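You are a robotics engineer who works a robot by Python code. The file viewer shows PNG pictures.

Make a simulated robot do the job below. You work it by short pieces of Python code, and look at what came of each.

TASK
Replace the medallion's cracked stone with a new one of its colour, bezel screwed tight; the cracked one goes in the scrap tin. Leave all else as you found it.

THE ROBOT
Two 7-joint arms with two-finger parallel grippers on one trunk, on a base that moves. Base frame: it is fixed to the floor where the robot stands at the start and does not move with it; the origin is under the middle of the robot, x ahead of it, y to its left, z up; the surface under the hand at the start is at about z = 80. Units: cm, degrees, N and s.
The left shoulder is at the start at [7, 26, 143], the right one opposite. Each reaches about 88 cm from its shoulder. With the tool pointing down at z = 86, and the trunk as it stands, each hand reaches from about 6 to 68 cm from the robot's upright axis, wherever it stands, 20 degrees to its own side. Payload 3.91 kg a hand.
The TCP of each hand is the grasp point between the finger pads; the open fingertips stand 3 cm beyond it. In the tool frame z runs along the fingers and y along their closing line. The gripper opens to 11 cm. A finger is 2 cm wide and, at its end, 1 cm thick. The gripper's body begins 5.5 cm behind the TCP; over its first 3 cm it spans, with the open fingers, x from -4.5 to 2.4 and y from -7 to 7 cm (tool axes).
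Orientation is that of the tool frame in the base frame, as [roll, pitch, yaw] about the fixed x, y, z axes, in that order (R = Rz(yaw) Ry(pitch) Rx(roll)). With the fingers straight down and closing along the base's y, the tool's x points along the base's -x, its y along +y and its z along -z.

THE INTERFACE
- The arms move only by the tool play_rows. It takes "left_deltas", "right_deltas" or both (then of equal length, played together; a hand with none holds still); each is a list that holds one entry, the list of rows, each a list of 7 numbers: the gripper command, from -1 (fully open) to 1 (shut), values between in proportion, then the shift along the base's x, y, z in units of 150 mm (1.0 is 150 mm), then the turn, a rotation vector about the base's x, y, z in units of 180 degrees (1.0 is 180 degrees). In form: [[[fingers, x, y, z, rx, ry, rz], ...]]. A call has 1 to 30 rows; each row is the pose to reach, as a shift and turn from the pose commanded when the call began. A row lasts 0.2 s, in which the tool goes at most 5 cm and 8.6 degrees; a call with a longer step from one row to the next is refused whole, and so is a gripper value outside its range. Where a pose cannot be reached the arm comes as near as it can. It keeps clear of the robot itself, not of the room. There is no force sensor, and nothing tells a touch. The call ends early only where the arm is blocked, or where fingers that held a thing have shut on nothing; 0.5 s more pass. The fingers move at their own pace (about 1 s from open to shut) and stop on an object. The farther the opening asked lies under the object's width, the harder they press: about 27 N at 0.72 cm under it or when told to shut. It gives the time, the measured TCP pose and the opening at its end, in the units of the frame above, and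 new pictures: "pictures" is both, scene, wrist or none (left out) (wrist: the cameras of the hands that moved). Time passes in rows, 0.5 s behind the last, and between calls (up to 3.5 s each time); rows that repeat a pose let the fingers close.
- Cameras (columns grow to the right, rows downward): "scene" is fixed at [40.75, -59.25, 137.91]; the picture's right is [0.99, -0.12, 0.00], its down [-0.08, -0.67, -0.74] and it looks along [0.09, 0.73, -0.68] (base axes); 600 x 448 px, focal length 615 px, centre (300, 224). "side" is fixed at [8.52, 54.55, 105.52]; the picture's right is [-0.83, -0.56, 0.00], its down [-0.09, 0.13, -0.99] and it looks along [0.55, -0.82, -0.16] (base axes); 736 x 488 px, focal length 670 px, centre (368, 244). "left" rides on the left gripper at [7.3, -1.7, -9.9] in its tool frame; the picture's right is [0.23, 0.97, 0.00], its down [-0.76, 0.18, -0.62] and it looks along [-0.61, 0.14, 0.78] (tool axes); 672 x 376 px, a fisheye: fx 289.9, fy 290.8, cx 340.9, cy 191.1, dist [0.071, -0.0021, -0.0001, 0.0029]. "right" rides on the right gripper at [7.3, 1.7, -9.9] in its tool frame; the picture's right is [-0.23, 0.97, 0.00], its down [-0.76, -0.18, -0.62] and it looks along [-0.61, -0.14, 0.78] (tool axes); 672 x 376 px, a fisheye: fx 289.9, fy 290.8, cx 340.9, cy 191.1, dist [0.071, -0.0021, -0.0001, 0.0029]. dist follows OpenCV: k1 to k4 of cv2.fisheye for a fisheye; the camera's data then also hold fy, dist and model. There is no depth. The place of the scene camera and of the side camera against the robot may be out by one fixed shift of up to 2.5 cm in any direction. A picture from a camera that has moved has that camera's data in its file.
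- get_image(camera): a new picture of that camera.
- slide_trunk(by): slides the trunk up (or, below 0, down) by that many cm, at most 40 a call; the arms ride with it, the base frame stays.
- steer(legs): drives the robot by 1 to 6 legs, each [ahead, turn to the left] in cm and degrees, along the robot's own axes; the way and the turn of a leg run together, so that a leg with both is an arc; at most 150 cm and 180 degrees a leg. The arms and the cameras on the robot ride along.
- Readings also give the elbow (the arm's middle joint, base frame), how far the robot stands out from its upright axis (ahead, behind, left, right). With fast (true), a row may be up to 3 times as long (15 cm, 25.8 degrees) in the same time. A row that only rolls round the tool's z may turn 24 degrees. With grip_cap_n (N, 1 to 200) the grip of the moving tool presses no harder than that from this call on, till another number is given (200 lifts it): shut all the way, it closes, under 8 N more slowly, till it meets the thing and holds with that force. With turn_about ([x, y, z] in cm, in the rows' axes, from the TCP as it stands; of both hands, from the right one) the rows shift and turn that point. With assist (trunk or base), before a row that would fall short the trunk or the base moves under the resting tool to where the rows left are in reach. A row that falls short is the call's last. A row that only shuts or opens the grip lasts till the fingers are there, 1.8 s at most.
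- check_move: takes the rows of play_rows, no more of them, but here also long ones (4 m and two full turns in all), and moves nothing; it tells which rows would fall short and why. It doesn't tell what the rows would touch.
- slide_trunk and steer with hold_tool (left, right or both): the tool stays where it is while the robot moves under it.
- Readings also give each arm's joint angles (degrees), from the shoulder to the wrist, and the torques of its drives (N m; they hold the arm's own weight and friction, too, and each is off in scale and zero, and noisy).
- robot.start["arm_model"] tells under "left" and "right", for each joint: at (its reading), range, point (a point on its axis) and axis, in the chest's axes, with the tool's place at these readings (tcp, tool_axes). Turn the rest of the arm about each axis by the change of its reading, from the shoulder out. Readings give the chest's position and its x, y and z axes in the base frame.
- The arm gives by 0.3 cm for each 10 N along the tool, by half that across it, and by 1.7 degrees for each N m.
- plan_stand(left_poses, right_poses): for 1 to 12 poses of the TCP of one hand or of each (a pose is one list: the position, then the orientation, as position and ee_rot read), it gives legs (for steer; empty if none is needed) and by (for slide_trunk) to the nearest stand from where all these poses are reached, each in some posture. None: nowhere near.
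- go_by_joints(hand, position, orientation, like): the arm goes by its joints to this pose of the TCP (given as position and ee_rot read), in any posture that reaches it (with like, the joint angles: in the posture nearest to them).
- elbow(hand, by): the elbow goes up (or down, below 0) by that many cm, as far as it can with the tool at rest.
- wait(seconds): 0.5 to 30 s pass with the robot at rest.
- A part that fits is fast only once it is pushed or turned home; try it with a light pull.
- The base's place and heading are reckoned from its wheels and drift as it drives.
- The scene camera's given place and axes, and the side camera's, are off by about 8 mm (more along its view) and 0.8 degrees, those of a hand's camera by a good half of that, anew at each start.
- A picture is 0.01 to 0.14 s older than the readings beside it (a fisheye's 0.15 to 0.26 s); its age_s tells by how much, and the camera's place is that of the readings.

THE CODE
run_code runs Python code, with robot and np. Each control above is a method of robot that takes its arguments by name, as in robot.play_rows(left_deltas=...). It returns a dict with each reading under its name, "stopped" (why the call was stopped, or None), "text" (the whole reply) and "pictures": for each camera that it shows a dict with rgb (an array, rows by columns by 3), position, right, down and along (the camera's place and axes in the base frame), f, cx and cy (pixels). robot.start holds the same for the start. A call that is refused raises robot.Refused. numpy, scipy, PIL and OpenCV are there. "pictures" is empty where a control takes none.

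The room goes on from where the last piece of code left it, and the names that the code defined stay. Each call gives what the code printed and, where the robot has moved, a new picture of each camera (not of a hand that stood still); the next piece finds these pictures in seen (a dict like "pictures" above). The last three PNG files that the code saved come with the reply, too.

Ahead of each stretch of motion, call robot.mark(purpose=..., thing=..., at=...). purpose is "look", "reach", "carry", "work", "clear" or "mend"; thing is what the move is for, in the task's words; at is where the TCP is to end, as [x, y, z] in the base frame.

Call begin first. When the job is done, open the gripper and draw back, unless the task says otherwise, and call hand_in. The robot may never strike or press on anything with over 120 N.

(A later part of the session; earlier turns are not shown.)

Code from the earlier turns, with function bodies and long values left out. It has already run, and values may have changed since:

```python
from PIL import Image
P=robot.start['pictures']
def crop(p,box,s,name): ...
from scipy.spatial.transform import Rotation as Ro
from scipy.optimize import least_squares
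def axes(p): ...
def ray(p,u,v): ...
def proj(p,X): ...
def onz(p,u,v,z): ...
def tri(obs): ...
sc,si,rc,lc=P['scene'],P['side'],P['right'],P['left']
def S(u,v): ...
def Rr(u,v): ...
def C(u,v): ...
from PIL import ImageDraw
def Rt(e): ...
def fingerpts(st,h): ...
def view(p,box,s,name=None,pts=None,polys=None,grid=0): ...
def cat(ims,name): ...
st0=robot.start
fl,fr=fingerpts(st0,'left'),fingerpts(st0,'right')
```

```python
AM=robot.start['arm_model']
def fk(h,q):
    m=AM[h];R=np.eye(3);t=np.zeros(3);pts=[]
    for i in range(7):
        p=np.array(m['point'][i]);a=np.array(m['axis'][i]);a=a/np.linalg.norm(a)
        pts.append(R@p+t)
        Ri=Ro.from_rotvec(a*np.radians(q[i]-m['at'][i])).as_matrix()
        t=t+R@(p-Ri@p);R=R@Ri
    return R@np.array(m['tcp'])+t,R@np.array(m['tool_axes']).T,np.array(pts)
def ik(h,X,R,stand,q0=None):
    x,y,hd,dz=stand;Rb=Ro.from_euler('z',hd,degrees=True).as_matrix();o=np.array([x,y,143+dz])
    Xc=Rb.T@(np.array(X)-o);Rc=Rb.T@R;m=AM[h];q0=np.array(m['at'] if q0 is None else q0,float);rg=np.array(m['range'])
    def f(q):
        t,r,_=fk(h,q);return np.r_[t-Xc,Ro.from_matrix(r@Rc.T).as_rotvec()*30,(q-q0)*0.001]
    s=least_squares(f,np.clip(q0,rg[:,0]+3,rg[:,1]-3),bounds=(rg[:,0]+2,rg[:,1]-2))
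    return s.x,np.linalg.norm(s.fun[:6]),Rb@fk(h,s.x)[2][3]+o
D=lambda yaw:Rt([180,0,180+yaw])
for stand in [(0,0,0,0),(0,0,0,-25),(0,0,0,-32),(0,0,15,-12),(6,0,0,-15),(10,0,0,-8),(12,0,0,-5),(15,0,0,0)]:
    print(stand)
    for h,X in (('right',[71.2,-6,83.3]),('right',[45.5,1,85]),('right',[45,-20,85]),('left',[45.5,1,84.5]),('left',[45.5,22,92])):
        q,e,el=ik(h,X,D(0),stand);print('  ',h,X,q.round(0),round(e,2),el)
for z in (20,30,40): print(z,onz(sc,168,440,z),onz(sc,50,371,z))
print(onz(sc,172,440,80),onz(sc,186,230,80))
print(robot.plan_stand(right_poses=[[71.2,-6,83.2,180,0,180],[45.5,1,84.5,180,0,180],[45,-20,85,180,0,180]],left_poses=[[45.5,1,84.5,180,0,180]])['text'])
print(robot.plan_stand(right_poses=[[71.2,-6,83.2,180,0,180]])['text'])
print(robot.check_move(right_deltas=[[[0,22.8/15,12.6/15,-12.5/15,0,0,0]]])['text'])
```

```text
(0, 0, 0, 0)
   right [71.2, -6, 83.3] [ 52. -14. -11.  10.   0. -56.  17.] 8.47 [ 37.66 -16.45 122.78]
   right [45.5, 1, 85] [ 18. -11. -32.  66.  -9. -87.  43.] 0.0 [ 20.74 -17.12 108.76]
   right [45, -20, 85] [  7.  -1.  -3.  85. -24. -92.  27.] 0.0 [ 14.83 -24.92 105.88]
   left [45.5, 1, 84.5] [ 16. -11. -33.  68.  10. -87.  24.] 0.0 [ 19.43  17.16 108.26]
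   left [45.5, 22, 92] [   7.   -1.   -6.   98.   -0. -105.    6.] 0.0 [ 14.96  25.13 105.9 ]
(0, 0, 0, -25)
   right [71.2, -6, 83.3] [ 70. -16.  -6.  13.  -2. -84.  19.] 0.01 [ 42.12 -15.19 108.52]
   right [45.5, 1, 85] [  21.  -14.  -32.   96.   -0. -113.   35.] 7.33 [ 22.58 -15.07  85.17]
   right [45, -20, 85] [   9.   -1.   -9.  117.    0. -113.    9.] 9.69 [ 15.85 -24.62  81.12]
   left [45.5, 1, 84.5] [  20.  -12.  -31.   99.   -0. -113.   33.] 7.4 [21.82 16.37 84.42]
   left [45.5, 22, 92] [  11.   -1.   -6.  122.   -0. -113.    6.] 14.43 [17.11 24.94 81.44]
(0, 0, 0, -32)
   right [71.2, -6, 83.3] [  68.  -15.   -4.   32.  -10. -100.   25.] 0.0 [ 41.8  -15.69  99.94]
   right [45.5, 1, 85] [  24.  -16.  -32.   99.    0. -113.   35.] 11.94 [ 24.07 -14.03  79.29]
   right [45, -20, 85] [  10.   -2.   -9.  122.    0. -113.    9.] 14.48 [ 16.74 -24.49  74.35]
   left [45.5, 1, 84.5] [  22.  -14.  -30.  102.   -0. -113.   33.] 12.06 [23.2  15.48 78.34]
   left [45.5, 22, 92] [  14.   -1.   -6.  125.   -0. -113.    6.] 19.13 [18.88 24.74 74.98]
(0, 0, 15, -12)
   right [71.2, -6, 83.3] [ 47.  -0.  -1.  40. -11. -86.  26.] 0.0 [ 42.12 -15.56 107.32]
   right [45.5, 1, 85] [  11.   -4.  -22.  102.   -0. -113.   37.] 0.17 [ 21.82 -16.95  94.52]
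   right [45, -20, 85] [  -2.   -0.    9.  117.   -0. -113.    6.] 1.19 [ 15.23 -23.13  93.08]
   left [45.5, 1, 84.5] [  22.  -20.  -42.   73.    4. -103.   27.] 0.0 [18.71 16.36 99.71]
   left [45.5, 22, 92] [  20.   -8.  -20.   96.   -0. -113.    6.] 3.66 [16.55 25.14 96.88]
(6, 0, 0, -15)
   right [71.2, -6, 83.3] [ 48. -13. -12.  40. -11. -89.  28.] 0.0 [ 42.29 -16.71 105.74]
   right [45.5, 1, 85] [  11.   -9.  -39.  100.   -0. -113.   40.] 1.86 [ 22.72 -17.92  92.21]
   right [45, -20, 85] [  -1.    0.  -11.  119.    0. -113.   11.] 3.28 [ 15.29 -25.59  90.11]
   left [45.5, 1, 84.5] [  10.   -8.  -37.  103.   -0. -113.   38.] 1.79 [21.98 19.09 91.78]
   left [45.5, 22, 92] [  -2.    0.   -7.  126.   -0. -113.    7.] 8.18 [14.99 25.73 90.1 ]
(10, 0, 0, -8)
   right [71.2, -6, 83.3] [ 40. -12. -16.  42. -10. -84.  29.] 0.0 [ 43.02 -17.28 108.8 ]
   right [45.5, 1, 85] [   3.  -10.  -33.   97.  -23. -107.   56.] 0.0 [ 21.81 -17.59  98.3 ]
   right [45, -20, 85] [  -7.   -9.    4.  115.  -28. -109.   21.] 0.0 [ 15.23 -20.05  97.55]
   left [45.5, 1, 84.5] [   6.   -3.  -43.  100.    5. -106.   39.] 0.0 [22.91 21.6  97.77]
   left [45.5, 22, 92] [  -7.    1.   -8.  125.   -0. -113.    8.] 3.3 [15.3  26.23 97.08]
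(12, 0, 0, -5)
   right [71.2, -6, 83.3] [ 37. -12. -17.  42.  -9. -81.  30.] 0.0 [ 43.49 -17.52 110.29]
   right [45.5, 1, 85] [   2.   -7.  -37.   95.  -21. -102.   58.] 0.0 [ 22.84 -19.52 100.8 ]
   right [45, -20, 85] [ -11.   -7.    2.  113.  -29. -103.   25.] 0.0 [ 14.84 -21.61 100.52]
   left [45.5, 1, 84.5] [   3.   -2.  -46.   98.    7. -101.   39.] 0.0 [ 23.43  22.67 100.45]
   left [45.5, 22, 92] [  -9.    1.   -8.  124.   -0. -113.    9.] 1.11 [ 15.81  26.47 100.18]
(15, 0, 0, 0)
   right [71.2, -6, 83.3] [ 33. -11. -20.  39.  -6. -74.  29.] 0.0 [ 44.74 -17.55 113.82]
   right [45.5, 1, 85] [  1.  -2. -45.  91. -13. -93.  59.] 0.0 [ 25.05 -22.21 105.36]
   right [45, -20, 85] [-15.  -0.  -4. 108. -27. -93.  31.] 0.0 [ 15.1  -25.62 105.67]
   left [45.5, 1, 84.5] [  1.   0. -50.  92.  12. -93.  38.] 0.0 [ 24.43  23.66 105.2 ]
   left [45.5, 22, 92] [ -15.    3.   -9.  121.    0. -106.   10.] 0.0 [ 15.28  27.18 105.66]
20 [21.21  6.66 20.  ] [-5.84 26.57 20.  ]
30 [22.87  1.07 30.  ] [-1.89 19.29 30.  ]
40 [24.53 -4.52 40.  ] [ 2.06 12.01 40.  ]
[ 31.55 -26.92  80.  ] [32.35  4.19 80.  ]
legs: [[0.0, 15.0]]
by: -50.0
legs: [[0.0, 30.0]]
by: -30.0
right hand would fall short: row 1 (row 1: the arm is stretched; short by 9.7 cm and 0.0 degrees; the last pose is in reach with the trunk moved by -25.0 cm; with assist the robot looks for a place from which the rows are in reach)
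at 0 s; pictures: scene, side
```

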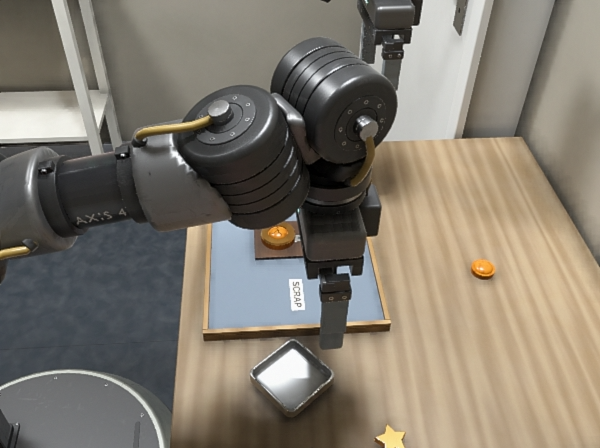

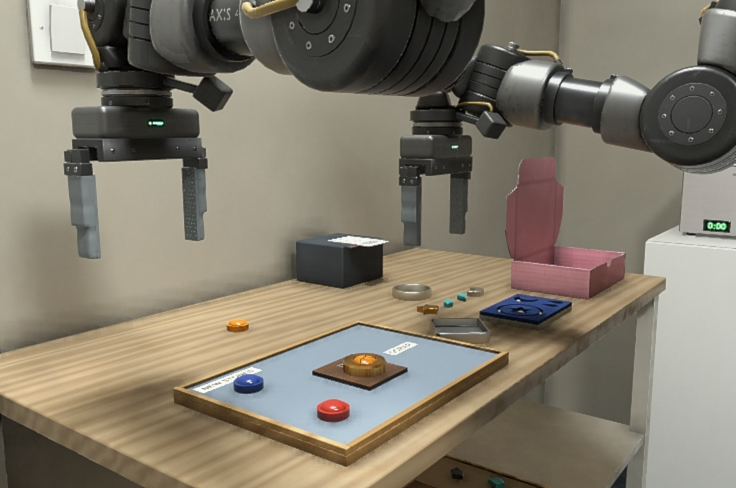

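```python
for stand in [(0,0,15,-10),(0,0,18,-8),(0,0,20,-6),(0,0,20,-8),(2,0.3,17,-7),(3,0.4,15,-7)]:
    print(stand)
    for h,X in (('right',[71.4,-6,83.0]),('right',[45.5,1,85]),('right',[45.5,1,90]),('right',[45,-20,88]),('left',[45.5,1,84.5]),('left',[45.5,1,90]),('left',[47,22,89])):
        q,e,el=ik(h,X,D(0),stand);print('  ',h,X,q.round(0),round(e,2),el)
    q,e,el=ik('right',st0['right_position'],D(0),stand[:3]+(0,));print('  hold R',q.round(0),round(e,2))
    q,e,el=ik('left',st0['left_position'],D(0),stand[:3]+(0,));print('  hold L',q.round(0),round(e,2))
```

```text
(0, 0, 15, -10)
   right [71.4, -6, 83.0] [ 49.  -0.  -2.  31.  -8. -80.  24.] 0.0 [ 42.99 -15.22 110.54]
   right [45.5, 1, 85] [   9.   -9.  -12.   99.  -21. -110.   48.] 0.0 [ 20.09 -14.67  96.64]
   right [45.5, 1, 90] [  11.   -4.  -22.  105.   -0. -113.   37.] 2.34 [ 21.85 -16.96  96.53]
   right [45, -20, 88] [  -2.   -0.    9.  118.    0. -113.    6.] 1.9 [ 15.11 -23.15  95.08]
   left [45.5, 1, 84.5] [ 22. -20. -42.  70.   4. -99.  26.] 0.0 [ 18.53  16.37 101.6 ]
   left [45.5, 1, 90] [  23.  -21.  -41.   78.    3. -109.   28.] 0.0 [ 19.22  16.16 102.09]
   left [47, 22, 89] [  21.   -9.  -18.   89.   -4. -112.    8.] 0.0 [17.27 24.73 99.26]
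  hold R [   4.    0.    8.  109.   -0. -113.    8.] 0.07
  hold L [ 48. -19. -16.  38.  -0. -88.  10.] 0.0
(0, 0, 18, -8)
   right [71.4, -6, 83.0] [ 46.   2.   0.  33.  -8. -79.  24.] 0.0 [ 43.08 -15.09 110.96]
   right [45.5, 1, 85] [   7.   -7.  -10.   99.  -20. -107.   48.] 0.0 [ 20.09 -15.35  98.13]
   right [45.5, 1, 90] [   9.   -3.  -19.  105.   -0. -113.   37.] 1.17 [ 21.87 -17.08  98.14]
   right [45, -20, 88] [  -4.   -1.   13.  117.   -0. -113.    5.] 0.5 [ 15.29 -22.52  97.05]
   left [45.5, 1, 84.5] [ 22. -21. -41.  65. -11. -94.  38.] 0.85 [ 17.81  16.89 103.83]
   left [45.5, 1, 90] [  24.  -21.  -50.   73.   23. -105.   13.] 0.81 [ 18.63  16.81 104.38]
   left [47, 22, 89] [  22.  -10.  -20.   83.   -4. -107.    8.] 0.0 [ 16.67  24.78 101.69]
  hold R [   2.    0.   11.  112.   -0. -113.    7.] 0.19
  hold L [ 57. -21. -17.  21. -19. -79.  27.] 0.01
(0, 0, 20, -6)
   right [71.4, -6, 83.0] [ 45.   4.   1.  31.  -8. -76.  24.] 0.0 [ 43.5  -14.79 112.47]
   right [45.5, 1, 85] [   5.   -5.  -10.   97.  -18. -104.   48.] 0.0 [ 20.17 -16.07  99.81]
   right [45.5, 1, 90] [   6.   -7.   -9.  105.  -16. -113.   44.] 0.0 [ 20.41 -14.69 100.09]
   right [45, -20, 88] [  -2.   -9.   27.  116.  -19. -111.   10.] 0.0 [ 15.26 -17.64  99.3 ]
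   left [45.5, 1, 84.5] [ 37. -21. -48.  45. -62. -73.  92.] 1.46 [ 24.08  19.74 110.69]
   left [45.5, 1, 90] [  22.  -21.  -49.   72.   11. -100.   21.] 1.87 [ 16.85  17.08 105.74]
   left [47, 22, 89] [  23.  -11.  -22.   78.   -4. -103.    9.] 0.0 [ 16.29  24.85 103.99]
  hold R [   0.    0.   14.  113.   -0. -113.    6.] 0.25
  hold L [ 57. -21. -20.  21. -28. -77.  36.] 1.2
(0, 0, 20, -8)
   right [71.4, -6, 83.0] [ 43.   4.   2.  39. -10. -82.  25.] 0.0 [ 42.71 -15.16 109.49]
   right [45.5, 1, 85] [   5.   -7.   -8.  100.  -20. -108.   47.] 0.0 [ 20.04 -15.22  97.94]
   right [45.5, 1, 90] [   7.   -2.  -17.  107.   -0. -113.   38.] 1.32 [ 21.87 -17.13  97.91]
   right [45, -20, 88] [  -5.   -1.   16.  119.   -0. -113.    4.] 0.51 [ 15.24 -22.06  97.04]
   left [45.5, 1, 84.5] [ 22. -21. -43.  65. -12. -93.  39.] 1.77 [ 16.96  17.34 103.72]
   left [45.5, 1, 90] [  24.  -21.  -52.   74.   22. -104.   13.] 1.8 [ 17.64  17.25 104.18]
   left [47, 22, 89] [  23.  -11.  -22.   81.   -4. -107.    8.] 0.0 [ 16.57  24.71 102.16]
  hold R [   0.    0.   14.  113.   -0. -113.    6.] 0.25
  hold L [ 57. -21. -20.  21. -28. -77.  36.] 1.2
(2, 0.3, 17, -7)
   right [71.4, -6, 83.0] [ 42.   2.  -1.  39. -10. -81.  26.] 0.0 [ 42.92 -15.47 109.89]
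   right [45.5, 1, 85] [   4.   -7.  -13.   99.  -20. -106.   49.] 0.0 [ 20.43 -16.08  98.82]
   right [45.5, 1, 90] [   7.   -3.  -22.  107.   -0. -113.   39.] 0.65 [ 22.32 -17.66  98.84]
   right [45, -20, 88] [  -3.   -9.   24.  118.  -19. -113.   10.] 0.0 [ 15.53 -17.58  98.37]
   left [45.5, 1, 84.5] [ 20. -20. -45.  67.   5. -95.  26.] 0.0 [ 18.65  16.68 104.06]
   left [45.5, 1, 90] [  20.  -21.  -45.   76.    3. -104.   28.] 0.0 [ 19.07  16.72 104.28]
   left [47, 22, 89] [  18.   -8.  -21.   88.   -4. -108.    9.] 0.0 [ 16.74  25.1  101.49]
  hold R [  -1.   -0.   10.  114.   -0. -113.    7.] 0.3
  hold L [ 44. -20. -19.  43.  -0. -91.  11.] 0.0
(3, 0.4, 15, -7)
   right [71.4, -6, 83.0] [ 42.  -0.  -2.  40. -10. -81.  26.] 0.0 [ 42.96 -15.69 109.78]
   right [45.5, 1, 85] [   4.   -7.  -15.   99.  -20. -106.   50.] 0.0 [ 20.61 -16.32  98.85]
   right [45.5, 1, 90] [   7.   -3.  -24.  107.   -0. -113.   40.] 0.64 [ 22.53 -17.92  98.86]
   right [45, -20, 88] [  -4.  -10.   22.  119.  -20. -113.   11.] 0.0 [ 15.54 -17.73  98.41]
   left [45.5, 1, 84.5] [ 18. -18. -45.  71.   5. -96.  28.] 0.0 [ 19.04  17.33 103.08]
   left [45.5, 1, 90] [  19.  -18.  -45.   80.    3. -106.   30.] 0.0 [ 19.58  17.26 103.37]
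   left [47, 22, 89] [  16.   -7.  -19.   92.   -4. -109.    9.] 0.0 [ 16.92  25.26 100.75]
  hold R [  -1.   -0.    7.  114.   -0. -113.    8.] 0.3
  hold L [ 40. -17. -19.  52.  -1. -96.  11.] 0.0
at 0 s; pictures: none, as the robot has not moved
```

```python
PIC={'sc0':('scene',sc,st0),'si0':('side',si,st0),'r0':('right',rc,st0),'l0':('left',lc,st0)}
OBS=[]
def ob(pic,name,u,v,s=0.7): OBS.append((pic,name,u,v,s))
# finger corners: (hand, side, xsign, outward)
ob('l0',('left',-1,1,0),170+484/8,85+160/8);ob('l0',('left',-1,-1,0),170+478/8,85+437/8)
ob('l0',('left',1,1,0),415+258/8,135+127/8);ob('l0',('left',1,-1,0),415+145/8,135+355/8)
ob('r0',('right',-1,1,0),180+398/8,140+183/8);ob('r0',('right',-1,-1,0),180+521/8,140+408/8)
ob('r0',('right',1,1,0),425+198/8,95+162/8);ob('r0',('right',1,-1,0),425+211/8,95+452/8)
ob('si0',('left',1,1,0),60+245/6,190+405/6);ob('si0',('left',-1,-1,0),60+751/6,190+297/6);ob('si0',('left',-1,1,0),60+825/6,190+303/6)
ob('si0',('right',1,1,0),385+215/6,180+393/6);ob('si0',('right',-1,-1,0),385+387/6,180+319/6)
ob('sc0',('right',-1,0,1),190+565/4,190+637/4,1.5)
def o2(pic,name,t,s=0.7): ob(pic,name,t[1],t[2],s)
o2('si0','bez',S(779,320));o2('r0','bez',Rr(737,124));o2('sc0','bez',C(351,172))
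o2('si0','new',S(271,180));o2('r0','new',Rr(268,1197),1);o2('sc0','new',C(1173,311));ob('l0','new',90+231/5,642/5)
o2('si0','tFR',S(752,163),1);ob('r0','tFR',405,165,1);o2('sc0','tFR',C(803,531),1.5)
o2('si0','tFL',S(16,430));o2('r0','tFL',Rr(1094,662));ob('l0','tFL',90+1247/5,226/5)
o2('si0','tNR',S(1354,287));o2('sc0','tNR',C(52,572),1.5)
o2('si0','bFL',S(570,364));ob('r0','bFL',510+873/12,835/12)
o2('si0','bNR',S(950,351));o2('sc0','bNR',C(261,272))
ob('l0','lab1',90+1185/5,140/5);o2('r0','lab1',Rr(1057,618));o2('si0','lab1',S(90,441),1.2)
ob('l0','lab2',90+1207/5,48/5);o2('r0','lab2',Rr(1076,555));o2('si0','lab2',S(133,453),1.2)
ob('l0','lab3',90+741/5,45/5);o2('r0','lab3',Rr(811,648));o2('si0','lab3',S(330,348),1.2)
o2('r0','s1',Rr(329,181));o2('sc0','s1',C(395,357));o2('si0','s1',S(895,301),1.2)
o2('r0','s2',Rr(329,275));o2('sc0','s2',C(447,355));o2('si0','s2',S(852,290),1.2)
o2('r0','s3',Rr(39,209));o2('sc0','s3',C(406,483));o2('si0','s3',S(991,257),1.2)
o2('r0','s4',Rr(48,307));o2('sc0','s4',C(461,479));o2('si0','s4',S(950,247),1.2)
CAMS=['scene','side','left','right']
CAL={c:np.zeros(6) for c in CAMS}
def corr(p,cam,e=None):
    e=CAL[cam] if e is None else e
    A=axes(p);q=dict(p);q['position']=np.array(p['position'])+e[:3]@A
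    A2=Ro.from_rotvec(np.radians(e[3:])).as_matrix().T@A
    q['right'],q['down'],q['along']=A2;return q
def BA(verbose=True,extra=None):
    names=sorted({o[1] for o in OBS if isinstance(o[1],str)})
    X0=np.array([tri([(PIC[o[0]][1],o[2],o[3]) for o in OBS if o[1]==n])[0] for n in names])
    def res(x,det=False):
        E={c:x[6*i:6*i+6] for i,c in enumerate(CAMS)};sh=x[24:27];g=x[27:30];X=dict(zip(names,x[30:].reshape(-1,3)))
        cp={k:corr(v[1],v[0],E[v[0]]) for k,v in PIC.items()};r=[]
        for pic,n,u,v,s in OBS:
            if isinstance(n,str): Y=X[n]
            else:
                st=PIC[pic][2];h=n[0]
                Y=np.array(st[h+'_position'])+Rt(st[h+'_ee_rot'])@np.array([n[2]*(1+g[0]),n[1]*(st[h+'_width']/2+g[1]+n[3]),3+g[2]])
            r.append((proj(cp[pic],Y)[0]-[u,v])/s)
        if det: return np.array(r),E,X,sh,g
        r=list(np.ravel(r))
        for c in CAMS:
            if c in('scene','side'): r+=list((E[c][:3]-axes(P[c])@sh)/[0.5,0.5,0.9])+list(E[c][3:]/0.55)
            else: r+=list(E[c][:3]/[0.28,0.28,0.45])+list(E[c][3:]/0.32)
        r+=list(sh/1.2)+list(g/[0.05,0.1,0.15])
        if extra: r+=list(extra(X))
        return np.array(r)
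    s=least_squares(res,np.r_[np.zeros(30),X0.ravel()],loss='soft_l1',f_scale=2)
    r,E,X,sh,g=res(s.x,True);CAL.update(E)
    sd=np.sqrt(np.diag(np.linalg.inv(s.jac.T@s.jac)))
    if verbose:
        for c in CAMS: print(c,E[c])
        print('shift',sh,'finger',g,sd[27:30])
        for i,n in enumerate(names): print(n,X[n],sd[30+3*i:33+3*i])
        for o,rr in zip(OBS,r):
            if np.linalg.norm(rr)>1.8: print('res',o[:2],rr*o[4])
    return X
XW=BA()
```

```text
scene [ 0.12 -1.37  0.54  0.04  0.66 -0.29]
side [-0.54 -0.34 -2.64 -0.08 -0.21  0.24]
left [-0.01  0.2   0.39 -0.09  0.12 -0.01]
right [ 0.16 -0.24  0.49  0.09 -0.38  0.46]
shift [-0.05  1.33  0.56] finger [-0.03  0.08 -0.07] [0.02 0.04 0.14]
bFL [50.46  4.4  81.65] [0.08 0.09 0.16]
bNR [42.68 -2.04 81.63] [0.1  0.13 0.17]
bez [45.93  1.18 82.77] [0.07 0.09 0.16]
lab1 [57.83 14.24 81.19] [0.08 0.07 0.18]
lab2 [56.18 14.26 81.22] [0.08 0.07 0.17]
lab3 [57.49  6.16 81.25] [0.08 0.07 0.17]
new [72.02 -6.13 80.7 ] [0.12 0.1  0.19]
s1 [46.66 -5.83 81.19] [0.08 0.09 0.18]
s2 [48.27 -5.91 81.2 ] [0.08 0.09 0.18]
s3 [ 46.44 -10.88  81.18] [0.07 0.07 0.19]
s4 [ 48.07 -10.95  81.23] [0.08 0.07 0.19]
tFL [58.99 15.61 81.65] [0.08 0.06 0.16]
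tFR [ 57.68 -14.29  81.54] [0.12 0.09 0.19]
tNR [ 35.89 -13.29  81.51] [0.12 0.2  0.18]
at 0 s; pictures: none, as the robot has not moved
```

```python
def eq(X,stand):
    x,y,hd,dz=stand;return Ro.from_euler('z',-hd,degrees=True).apply(np.array(X)-[x,y,dz])
stand=(2,0.26,15,-8)
def chk(h,L):
    rows=[[0,*((eq(X,stand)-st0[h+'_position'])/15),0,0,(yaw-stand[2])/180] for X,yaw in L]
    print(h,robot.check_move(**{h+'_deltas':[rows]})['text'])
chk('left',[([45.9,1.2,89],-60),([45.9,1.2,84.8],-150),([45.9,1.2,84.8],0),([45.9,1.2,84.8],130),([45.9,1.2,89],130),([48,24,89],130)])
chk('right',[([45.9,1.2,89],0),([45.9,1.2,85],0),([45.9,1.2,88],0),([45.3,-20,88],0),([45.3,-20,84],0),([45.3,-20,88],0),([72,-6.1,87],0),([72,-6.1,83],0),([72.8,-6.1,82.6],0)])
for h,X in (('left',[45.9,1.2,84.8]),('right',[72,-6.1,83])): print(ik(h,X,D(0),stand))
scc=corr(sc,'scene');rcc=corr(rc,'right');sic=corr(si,'side')
print('tin',[tri([(scc,)+C(*a)[1:],(rcc,)+b]) for a,b in(((410,598),(372,49)),((576,738),(324,106)),((403,889),(261,62)))])
print('table edge',onz(scc,172,440,80),onz(scc,186,230,80))
```

```text
left left hand would fall short: row 1, 2, 3, 4, 5, 6 (row 1: the arm would meet the robot's body; short by 23.9 cm and 55.0 degrees; another posture of the arm reaches the last pose; with assist the robot looks for a place from which the rows are in reach)
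right right hand would fall short: row 4, 5, 6, 7 (row 4: the arm would meet the robot's body; short by 7.4 cm and 0.0 degrees; another posture of the arm reaches the last pose; with assist the robot looks for a place from which the rows are in reach)
(array([ 19.64, -18.88, -43.64,  70.74,   4.89, -97.76,  26.93]), np.float64(0.00012828962664248429), array([ 19.14,  17.02, 102.7 ]))
(array([ 45.7 ,   0.04,  -2.17,  33.62,  -8.42, -79.19,  24.75]), np.float64(0.0008772982416246033), array([ 43.7, -15.4, 110.8]))
tin [(array([ 46.04, -15.49,  81.73]), array([0.03, 0.03])), (array([ 50.  , -20.43,  81.42]), array([0.01, 0.01])), (array([ 44.86, -24.39,  81.38]), array([0.03, 0.03]))]
table edge [ 32.58 -25.32  80.  ] [33.55  6.07 80.  ]
at 0 s; pictures: scene, side
```

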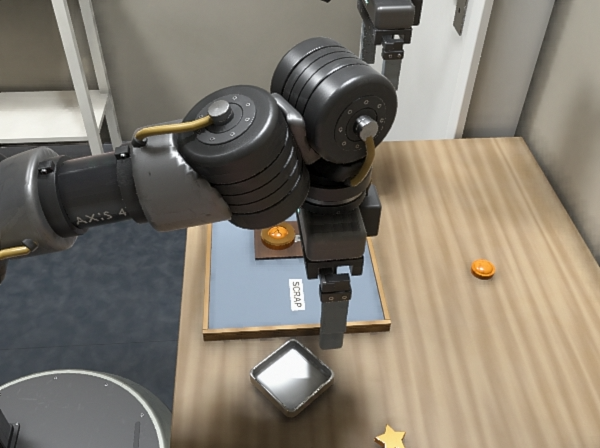

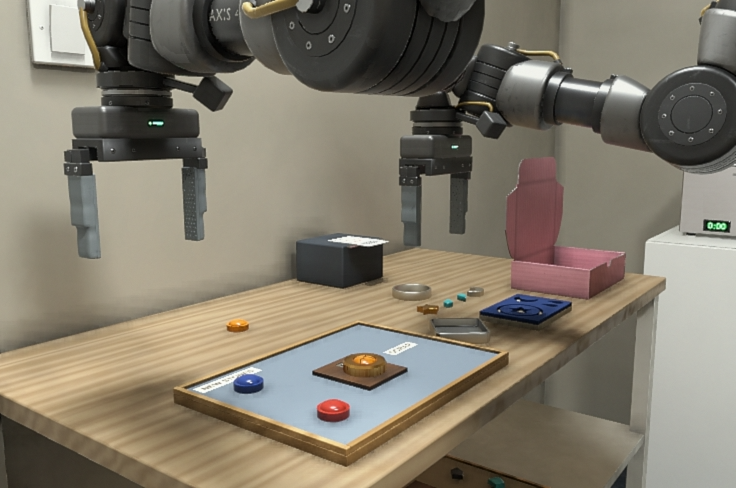

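```python
def rw(h,L,stand): return [[0,*((eq(X,stand)-st0[h+'_position'])/15),0,0,(yaw-stand[2])/180] for X,yaw in L]
for stand in [(2,0.26,15,-8),(2,0.2,12,-10),(3,0.2,10,-10),(2,0.15,8,-13),(0,0,0,0)]:
    print(stand)
    Rp=[48.4,-21,95.8+max(stand[3],-8)]
    L=[([58,16,92],0),([45.9,1.2,89],-60),([45.9,1.2,84.8],-150),([45.9,1.2,84.8],0),([45.9,1.2,84.8],130),([45.9,1.2,88],130),([52,24,88],130)]
    print('  ',robot.check_move(left_deltas=[rw('left',L,stand)],right_deltas=[rw('right',[(Rp,0)]*len(L),stand)])['text'])
    L=[(Rp,0),([45.9,1.2,88],0),([45.9,1.2,85],0),([45.9,1.2,87.5],0),([45.5,-20,87],0),([45.5,-20,84],0),([45.5,-20,87],0),([72,-6.1,87],0),([72,-6.1,83],0),([72.6,-6.1,82.8],0),([72,-6.1,87],0),([45.9,1.2,88],0),([45.9,1.2,85],0)]
    print('  ',robot.check_move(right_deltas=[rw('right',L,stand)])['text'])
```

```text
(2, 0.26, 15, -8)
   left hand would fall short: row 2, 3, 4, 5, 6, 7 (row 2: the arm would meet the robot's body; short by 16.3 cm and 51.0 degrees; another posture of the arm reaches the last pose; with assist the robot looks for a place from which the rows are in reach)
right hand would fall short: row 1, 2, 3, 4, 5, 6, 7 (row 1: the arm would meet the robot's body; short by 16.2 cm and 14.0 degrees; another posture of the arm reaches the last pose; with assist the robot looks for a place from which the rows are in reach)
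   right hand would fall short: row 1, 2, 5, 6, 7, 8 (row 1: the arm would meet the robot's body; short by 16.2 cm and 14.0 degrees; another posture of the arm reaches the last pose; with assist the robot looks for a place from which the rows are in reach)
(2, 0.2, 12, -10)
   left hand would fall short: row 1, 2, 3, 4, 5, 6 (row 1: the arm would meet the robot's body; short by 1.1 cm and 1.0 degrees; another posture of the arm reaches the last pose; with assist the robot looks for a place from which the rows are in reach)
right hand would fall short: row 1, 2, 3, 4, 5, 6, 7 (row 1: the arm would meet the robot's body; short by 13.9 cm and 12.0 degrees; another posture of the arm reaches the last pose; with assist the robot looks for a place from which the rows are in reach)
   right hand would fall short: row 1, 2, 5, 6, 7, 8, 12 (row 1: the arm would meet the robot's body; short by 13.9 cm and 12.0 degrees; another posture of the arm reaches the last pose; with assist the robot looks for a place from which the rows are in reach)
(3, 0.2, 10, -10)
   left hand would fall short: row 1, 2, 3, 4, 5, 6 (row 1: the arm would meet the robot's body; short by 0.9 cm and 1.0 degrees; another posture of the arm reaches the last pose; with assist the robot looks for a place from which the rows are in reach)
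right hand would fall short: row 1, 2, 3, 4, 5, 6, 7 (row 1: the arm would meet the robot's body; short by 12.5 cm and 10.0 degrees; another posture of the arm reaches the last pose; with assist the robot looks for a place from which the rows are in reach)
   right hand would fall short: row 1, 2, 5, 6, 7, 8, 12 (row 1: the arm would meet the robot's body; short by 12.5 cm and 10.0 degrees; another posture of the arm reaches the last pose; with assist the robot looks for a place from which the rows are in reach)
(2, 0.15, 8, -13)
   left hand would fall short: row 1, 2, 3, 4, 5, 6, 7 (row 1: the arm would meet the robot's body; short by 2.4 cm and 2.0 degrees; another posture of the arm reaches the last pose; with assist the robot looks for a place from which the rows are in reach)
right hand would fall short: row 1, 2, 3, 4, 5, 6, 7 (row 1: the arm would meet the robot's body; short by 11.3 cm and 8.0 degrees; another posture of the arm reaches the last pose; with assist the robot looks for a place from which the rows are in reach)
   right hand would fall short: row 1, 2, 4, 5, 6, 7, 8, 12 (row 1: the arm would meet the robot's body; short by 11.3 cm and 8.0 degrees; another posture of the arm reaches the last pose; with assist the robot looks for a place from which the rows are in reach)
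(0, 0, 0, 0)
   left hand would fall short: row 5, 6 (row 5: the arm would meet the robot's body; short by 0.0 cm and 21.0 degrees; another posture of the arm reaches the last pose; with assist the robot looks for a place from which the rows are in reach)
right hand would fall short: row 1, 2, 3, 4, 5, 6, 7 (row 1: the arm would meet the robot's body; short by 2.2 cm and 0.0 degrees; another posture of the arm reaches the last pose; with assist the robot looks for a place from which the rows are in reach)
   right hand would fall short: row 1, 2, 3, 4, 5, 8, 9, 10, 11, 12 (row 1: the arm would meet the robot's body; short by 2.2 cm and 0.0 degrees; another posture of the arm reaches the last pose; with assist the robot looks for a place from which the rows are in reach)
at 0 s; pictures: scene, side
```

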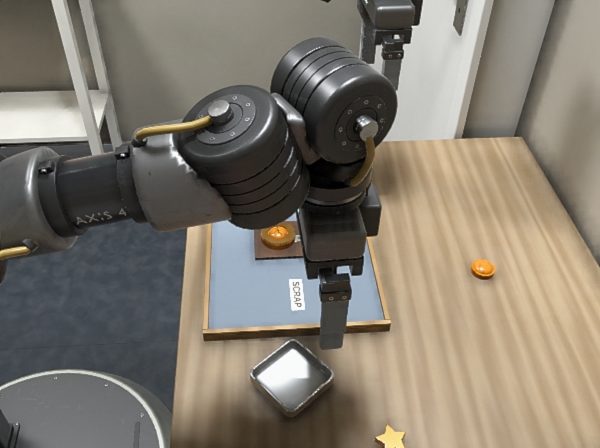

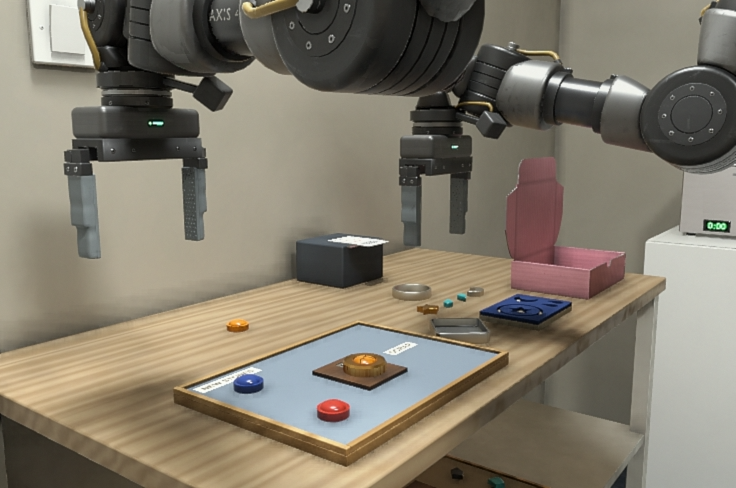

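```python
import re
def c1(h,L,stand=(0,0,0,0)):
    t=robot.check_move(**{h+'_deltas':[rw(h,L,stand)]})['text']
    return t.replace('; with assist the robot looks for a place from which the rows are in reach','')
for L in ([([48.4,-21,94],0)],[([48.4,-18.6,92],0),([48.4,-25,92],0)],[([48.4,-18.6,90],0),([48.4,-25,90],0),([48.4,-25,100],0)],
          [([48.4,-18.6,90],0),([48.4,-25,90],90),([48.4,-25,105],90)],[([48.4,-18.6,90],0),([48.4,-25,90],-90),([48.4,-25,105],-90)],
          [([48.4,-18.6,85],0),([36.6,-30.8,85],0),([36.6,-30.8,100],0)],[([48.4,-18.6,85],0),([36.6,-30.8,85],-60),([36.6,-30.8,100],-60)],
          [([48.4,-18.6,85],0),([42.7,-10.5,85],0),([42.7,-10.5,105],0)],[([48.4,-18.6,85],0),([42.7,-10.5,85],-60),([42.7,-10.5,105],-60)]):
    print(L[-1],c1('right',L))
```

```text
([48.4, -21, 94], 0) every row is in reach
([48.4, -25, 92], 0) every row is in reach
([48.4, -25, 100], 0) right hand would fall short: row 3 (row 3: the arm would meet the robot's body; short by 6.8 cm and 0.0 degrees; another posture of the arm reaches the last pose)
([48.4, -25, 105], 90) right hand would fall short: row 3 (row 3: the arm would meet the robot's body; short by 12.6 cm and 0.0 degrees; another posture of the arm reaches the last pose)
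([48.4, -25, 105], -90) right hand would fall short: row 3 (row 3: joint 6 at its end (1 is at the shoulder); short by 6.8 cm and 0.0 degrees; another posture of the arm reaches the last pose)
([36.6, -30.8, 100], 0) right hand would fall short: row 3 (row 3: the arm would meet the robot's body; short by 10.6 cm and 0.0 degrees; another posture of the arm reaches the last pose)
([36.6, -30.8, 100], -60) right hand would fall short: row 3 (row 3: joint 6 at its end (1 is at the shoulder); short by 3.7 cm and 0.0 degrees; another posture of the arm reaches the last pose)
([42.7, -10.5, 105], 0) right hand would fall short: row 3 (row 3: joint 6 at its end (1 is at the shoulder); short by 7.3 cm and 0.0 degrees; another posture of the arm reaches the last pose)
([42.7, -10.5, 105], -60) right hand would fall short: row 3 (row 3: joint 6 at its end (1 is at the shoulder); short by 7.5 cm and 0.0 degrees; another posture of the arm reaches the last pose)
at 0 s; pictures: scene, side
```

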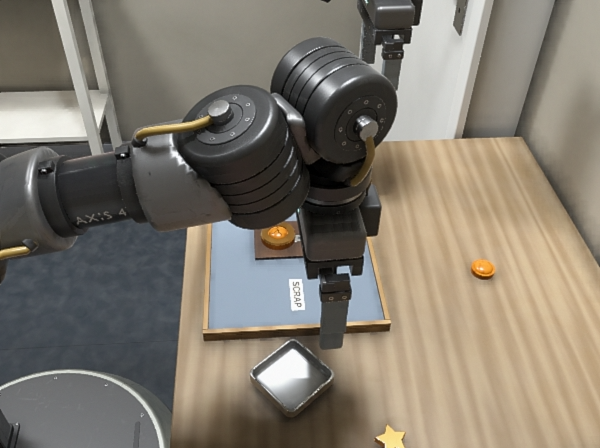

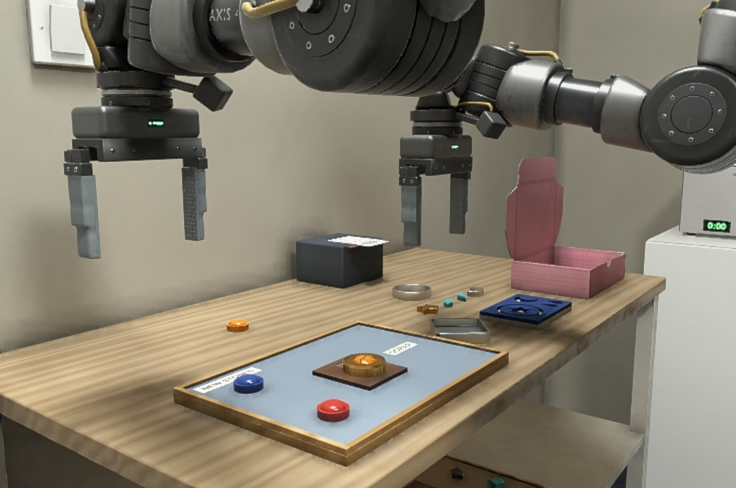

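```python
for stand in [(2.5,0.37,17,-6),(2.5,0.35,16,-7),(3,0.4,16,-6)]:
    print(stand)
    Rp=[54,-23,88]
    L=[([52,22,91],-30),([45.9,1.2,89],-90),([45.9,1.2,84.8],-150),([45.9,1.2,84.8],0),([45.9,1.2,84.8],150),([45.9,1.2,88],150),([52,24,88],150)]
    print('  ',robot.check_move(left_deltas=[rw('left',L,stand)],right_deltas=[rw('right',[(Rp,0)]*len(L),stand)])['text'])
    for yw in (0,-25):
        L=[(Rp,0),([45.9,1.2,88],yw),([45.9,1.2,85],yw),([45.9,1.2,87.5],yw),([45.5,-20,86.5],yw),([45.5,-20,84],yw),([45.5,-20,86.5],yw),([72,-6.1,87],yw),([72,-6.1,83],yw),([72.6,-6.1,82.8],yw),([72,-6.1,87],yw),([45.9,1.2,88],yw),([45.9,1.2,85],yw)]
        print('  ',yw,c1('right',L,stand))
    for h,X in (('left',[45.9,1.2,84.8]),('right',[72,-6.1,83])): print('  ',ik(h,X,D(0),stand)[0])
```

```text
(2.5, 0.37, 17, -6)
   left hand would fall short: row 1, 2, 3, 4, 5, 6, 7 (row 1: the arm would meet the robot's body; short by 5.3 cm and 20.0 degrees; another posture of the arm reaches the last pose; with assist the robot looks for a place from which the rows are in reach)
right hand would fall short: row 1, 2, 3, 4, 5, 6, 7 (row 1: the arm would meet the robot's body; short by 19.3 cm and 16.0 degrees; another posture of the arm reaches the last pose; with assist the robot looks for a place from which the rows are in reach)
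   0 right hand would fall short: row 1, 2, 5, 7 (row 1: the arm would meet the robot's body; short by 19.3 cm and 17.0 degrees; another posture of the arm reaches the last pose)
   -25 right hand would fall short: row 1, 2 (row 1: the arm would meet the robot's body; short by 19.3 cm and 17.0 degrees; another posture of the arm reaches the last pose)
   [ 19.44 -20.22 -45.13  65.77   5.62 -93.56  25.93]
   [ 42.84   1.71  -0.81  35.35  -8.73 -78.05  24.98]
(2.5, 0.35, 16, -7)
   left hand would fall short: row 1, 2, 3, 4, 5, 6, 7 (row 1: the arm would meet the robot's body; short by 5.9 cm and 22.0 degrees; another posture of the arm reaches the last pose; with assist the robot looks for a place from which the rows are in reach)
right hand would fall short: row 1, 2, 3, 4, 5, 6, 7 (row 1: the arm would meet the robot's body; short by 18.4 cm and 15.0 degrees; another posture of the arm reaches the last pose; with assist the robot looks for a place from which the rows are in reach)
   0 right hand would fall short: row 1, 2, 5, 6, 7, 8 (row 1: the arm would meet the robot's body; short by 18.3 cm and 16.0 degrees; another posture of the arm reaches the last pose)
   -25 right hand would fall short: row 1, 2 (row 1: the arm would meet the robot's body; short by 18.3 cm and 16.0 degrees; another posture of the arm reaches the last pose)
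   [ 19.21 -19.33 -44.69  68.89   5.23 -95.91  26.66]
   [ 43.4    0.91  -1.43  36.21  -9.01 -79.47  25.28]
(3, 0.4, 16, -6)
   left hand would fall short: row 1, 2, 3, 4, 5, 6, 7 (row 1: the arm would meet the robot's body; short by 5.1 cm and 19.0 degrees; another posture of the arm reaches the last pose; with assist the robot looks for a place from which the rows are in reach)
right hand would fall short: row 1, 2, 3, 4, 5, 6, 7 (row 1: the arm would meet the robot's body; short by 18.5 cm and 15.0 degrees; another posture of the arm reaches the last pose; with assist the robot looks for a place from which the rows are in reach)
   0 right hand would fall short: row 1, 2, 5, 7 (row 1: the arm would meet the robot's body; short by 18.4 cm and 16.0 degrees; another posture of the arm reaches the last pose)
   -25 right hand would fall short: row 1 (row 1: the arm would meet the robot's body; short by 18.4 cm and 16.0 degrees; another posture of the arm reaches the last pose)
   [ 18.51 -19.02 -45.2   68.18   5.67 -94.5   26.58]
   [ 42.74   0.86  -1.7   35.57  -8.7  -78.17  25.18]
at 0 s; pictures: scene, side
```

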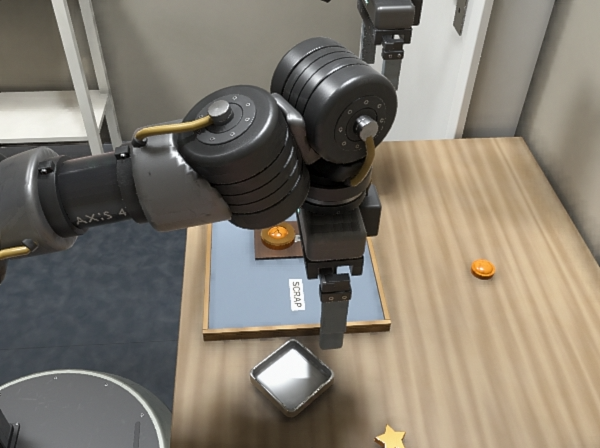

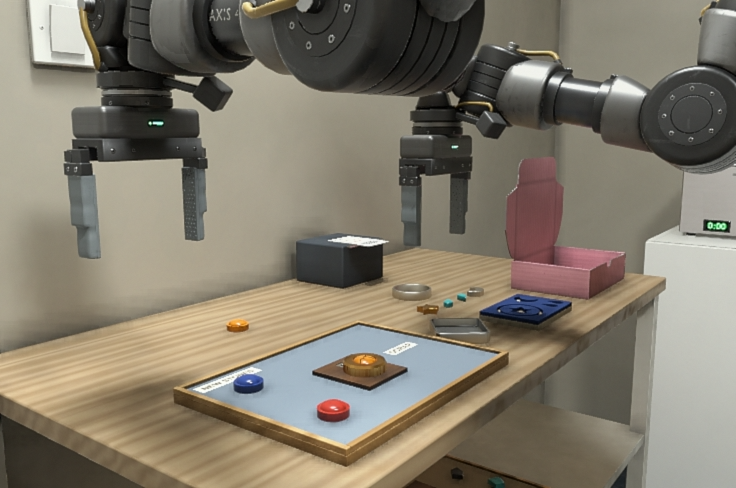

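```python
def inv(Xr,stand):
    x,y,hd,dz=stand;return Ro.from_euler('z',hd,degrees=True).apply(Xr)+[x,y,dz]
for stand in [(3,0.4,16,-6),(3,0.4,16,-5)]:
    print(stand)
    Rp=[55,-22,87];R1=inv([49,-19.5,93.5],stand)
    for yw in (-25,-40):
        L=[(inv([60,15,95],stand),0),([53,22,89],-30),([45.9,1.2,88],-90),([45.9,1.2,84.8],-170),([45.9,1.2,84.8],0),([45.9,1.2,84.8],150),([45.9,1.2,88],150),([52,24,88],150)]
        print('  ',robot.check_move(left_deltas=[rw('left',L,stand)],right_deltas=[rw('right',[(R1,10)]+[(Rp,yw)]*(len(L)-1),stand)])['text'])
        L=[(R1,10),(Rp,yw),([45.9,1.2,88],yw),([45.9,1.2,85],yw),([45.9,1.2,87.5],yw),([45.5,-20,86.5],yw),([45.5,-20,84],yw),([45.5,-20,86.5],yw),([72,-6.1,87],yw),([72,-6.1,83],yw),([72.6,-6.1,82.8],yw),([72,-6.1,87],yw),([45.9,1.2,88],yw),([45.9,1.2,85],yw)]
        print('  ',yw,c1('right',L,stand))
```

```text
(3, 0.4, 16, -6)
   left hand would fall short: row 3, 4, 5, 6, 7, 8 (row 3: the arm would meet the robot's body; short by 21.8 cm and 60.0 degrees; another posture of the arm reaches the last pose; with assist the robot looks for a place from which the rows are in reach)
   -25 every row is in reach
   left hand would fall short: row 3, 4, 5, 6, 7, 8 (row 3: the arm would meet the robot's body; short by 22.0 cm and 60.0 degrees; another posture of the arm reaches the last pose; with assist the robot looks for a place from which the rows are in reach)
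   -40 every row is in reach
(3, 0.4, 16, -5)
   left hand would fall short: row 3, 4, 5, 6, 7, 8 (row 3: the arm would meet the robot's body; short by 18.6 cm and 51.0 degrees; another posture of the arm reaches the last pose; with assist the robot looks for a place from which the rows are in reach)
   -25 every row is in reach
   left hand would fall short: row 3, 4, 5, 6, 7, 8 (row 3: the arm would meet the robot's body; short by 18.9 cm and 52.0 degrees; another posture of the arm reaches the last pose; with assist the robot looks for a place from which the rows are in reach)
   -40 every row is in reach
at 0 s; pictures: scene, side
```

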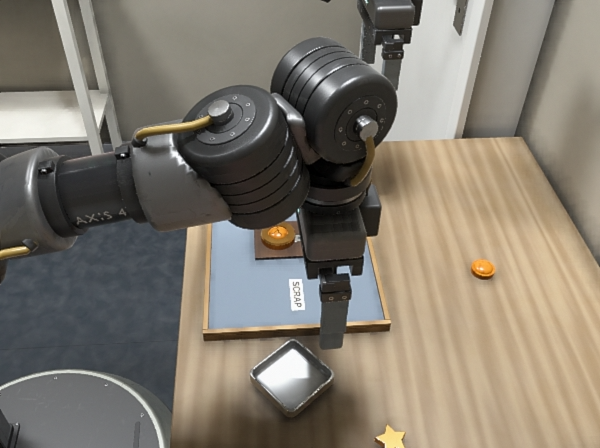

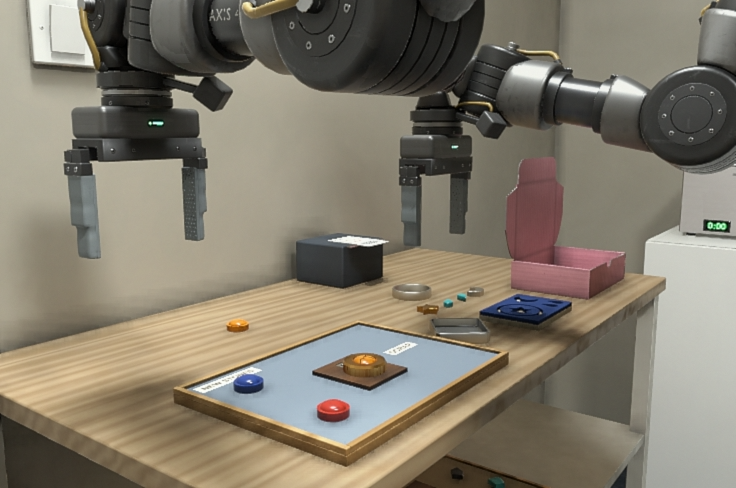

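```python
def c2(L,stand,Rp=[55,-22,87],yw=-25):
    R1=inv([49,-19.5,93.5],stand)
    return robot.check_move(left_deltas=[rw('left',L,stand)],right_deltas=[rw('right',[(R1,stand[2]-6)]+[(Rp,yw)]*(len(L)-1),stand)])['text'].replace('; with assist the robot looks for a place from which the rows are in reach','')
for stand in [(3,0.4,16,-6),(3,0.4,16,-4),(0,0,0,0)]:
    print(stand)
    pre=[(inv([60,15,95],stand),0),([55,22,87],0),([50,10,87],0),([45.9,1.2,87],0),([45.9,1.2,84.8],0)]
    print(c2(pre+[([45.9,1.2,84.8],-a) for a in range(20,200,20)],stand))
    print(c2(pre+[([45.9,1.2,84.8],a) for a in range(20,200,20)],stand))
    print(c2(pre+[([45.9,1.2,84.8],a) for a in range(20,200,20)],stand,Rp=[55,-30,87]))
```

```text
(3, 0.4, 16, -6)
left hand would fall short: row 3, 4, 5, 6, 7, 8, 9, 10, 11, 12, 13, 14 (row 3: the arm would meet the robot's body; short by 5.3 cm and 0.0 degrees; another posture of the arm reaches the last pose)
left hand would fall short: row 3, 4, 5, 6, 7, 8, 9, 10, 11, 12, 13, 14 (row 3: the arm would meet the robot's body; short by 5.3 cm and 0.0 degrees; another posture of the arm reaches the last pose)
left hand would fall short: row 3, 4, 5, 6, 7, 8, 9, 10, 11, 12, 13, 14 (row 3: the arm would meet the robot's body; short by 5.3 cm and 0.0 degrees; another posture of the arm reaches the last pose)
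(3, 0.4, 16, -4)
left hand would fall short: row 3 (row 3: the arm would meet the robot's body; short by 3.3 cm and 0.0 degrees; another posture of the arm reaches the last pose)
left hand would fall short: row 3, 8, 9, 10, 11, 12, 13, 14 (row 3: the arm would meet the robot's body; short by 3.3 cm and 0.0 degrees; another posture of the arm reaches the last pose)
left hand would fall short: row 3, 8, 9, 10, 11, 12, 13, 14 (row 3: the arm would meet the robot's body; short by 3.0 cm and 0.0 degrees; another posture of the arm reaches the last pose)
(0, 0, 0, 0)
every row is in reach
left hand would fall short: row 11, 12, 13, 14 (row 11: the arm would meet the robot's body; short by 0.0 cm and 12.0 degrees; another posture of the arm reaches the last pose)
left hand would fall short: row 11, 12, 13, 14 (row 11: the arm would meet the robot's body; short by 0.0 cm and 12.0 degrees; another posture of the arm reaches the last pose)
at 0 s; pictures: scene, side
```

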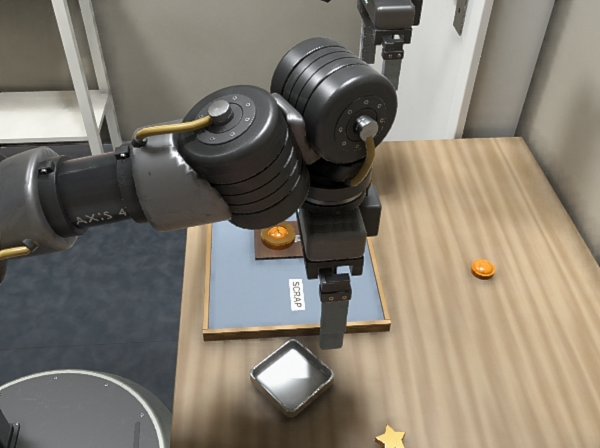

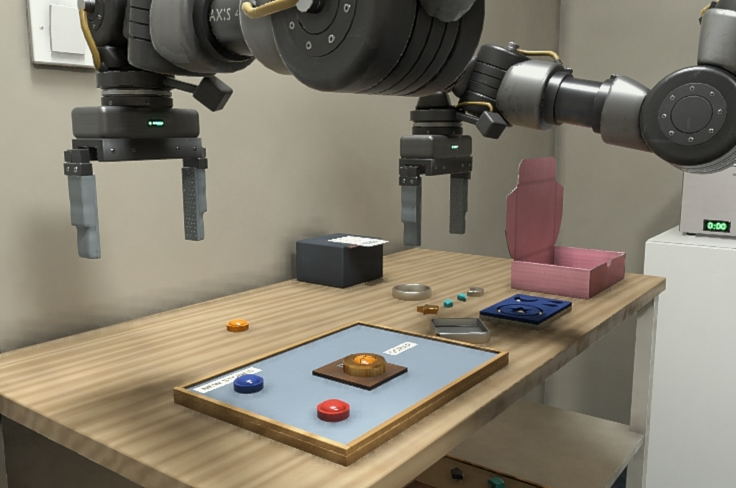

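```python
stand=(0,0,32,0)
M=[45.9,1.2,84.8]
R1=inv([47.5,-19.2,93],stand)
print(c1('right',[(R1,25),([45.9,1.2,88],-60),(M,-130),(M,-60),(M,20),(M,100),(M,140),(M,160),(M,180),(M,200)],stand))
print(c1('right',[(R1,25),([45.9,1.2,88],-60),(M,-100),(M,-110),(M,-120),(M,-130),(M,-140)],stand))
for yw in (30,90,150,190):
    L=[(R1,25),([45.9,1.2,88],yw),([45.9,1.2,85],yw),([45.9,1.2,87.5],yw),([45.5,-20,86.5],yw),([45.5,-20,84],yw),([45.5,-20,86.5],yw),([72,-6.1,86],yw),([72,-6.1,83],yw),([72.6,-6.1,82.8],yw),([72,-6.1,87],yw),([45.9,1.2,88],yw),([45.9,1.2,85],yw)]
    print('  ',yw,c1('right',L,stand))
for X in (M,[72,-6.1,83],[45.5,-20,86.5]): print(ik('right',X,D(30),stand))
print('far table edge',onz(scc,524,137,80),onz(scc,599,272,80))
```

```text
every row is in reach
every row is in reach
   30 every row is in reach
   90 right hand would fall short: row 2, 3, 4, 5, 6, 7, 8, 9, 10, 11, 12, 13 (row 2: the arm would meet the robot's body; short by 7.5 cm and 48.0 degrees; another posture of the arm reaches the last pose)
   150 right hand would fall short: row 2, 3, 4, 5, 6, 7, 8, 9, 10, 11, 12, 13 (row 2: the arm would meet the robot's body; short by 8.9 cm and 108.0 degrees; another posture of the arm reaches the last pose)
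   190 right hand would fall short: row 2, 3, 4, 5, 6, 7, 8, 9, 10, 11, 12, 13 (row 2: the arm would meet the robot's body; short by 9.2 cm and 148.0 degrees; another posture of the arm reaches the last pose)
(array([ -1.45,  -1.65,   3.11,  94.73, -26.19, -93.57,  24.99]), np.float64(7.186978275253432e-05), array([ 21.03, -16.44, 105.11]))
(array([ 36.06,  14.67,  10.06,  32.25, -16.5 , -69.68,   0.69]), np.float64(0.0009406710657199575), array([ 45.36, -14.24, 115.32]))
(array([ -5.33, -11.42,  48.85, 107.72, -31.52, -96.57, -16.4 ]), np.float64(0.0003985781407713444), array([ 15.71, -14.72, 105.43]))
far table edge [89.54 22.99 80.  ] [87.27 -7.94 80.  ]
at 0 s; pictures: scene, side
```

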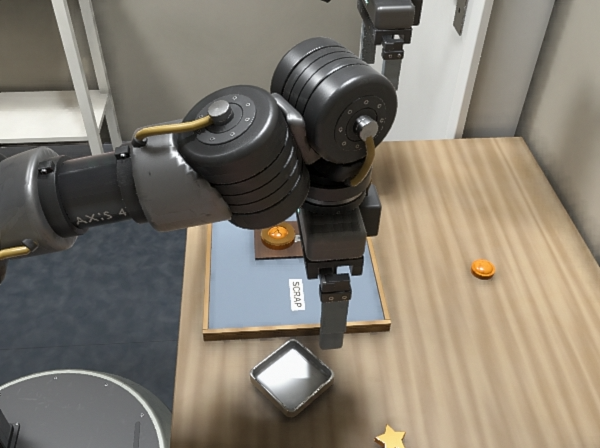

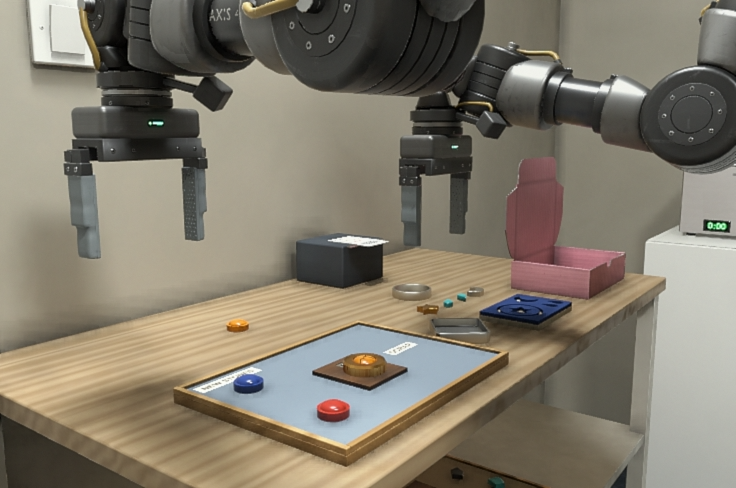

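```python
lcc=corr(lc,'left')
for uv in((420,85),(530,125),(562,143),(640,10),(452,0)): print(uv,onz(lcc,*uv,0),onz(lcc,*uv,80))
print(onz(scc,380,141,80),onz(scc,110,150,0),onz(scc,330,0,110),onz(scc,330,0,100))
view(lc,(330,0,672,376),3,'a.png')
view(sc,(280,0,600,170),4,'b.png')
```

```text
(420, 85) [80.42 52.28  0.  ] [61.1  24.47 80.  ]
(530, 125) [ 81.49 109.25   0.  ] [61.38 39.36 80.  ]
(562, 143) [ 83.89 133.83   0.  ] [62.01 45.78 80.  ]
(640, 10) [ 11.04 137.94   0.  ] [42.97 46.86 80.  ]
(452, 0) [46.64 52.75  0.  ] [52.27 24.59 80.  ]
[65.14 24.39 80.  ] [ -6.07 141.83   0.  ] [ 53.17  10.39 110.  ] [ 57.42  34.31 100.  ]
at 0 s; pictures: a.png, b.png
```

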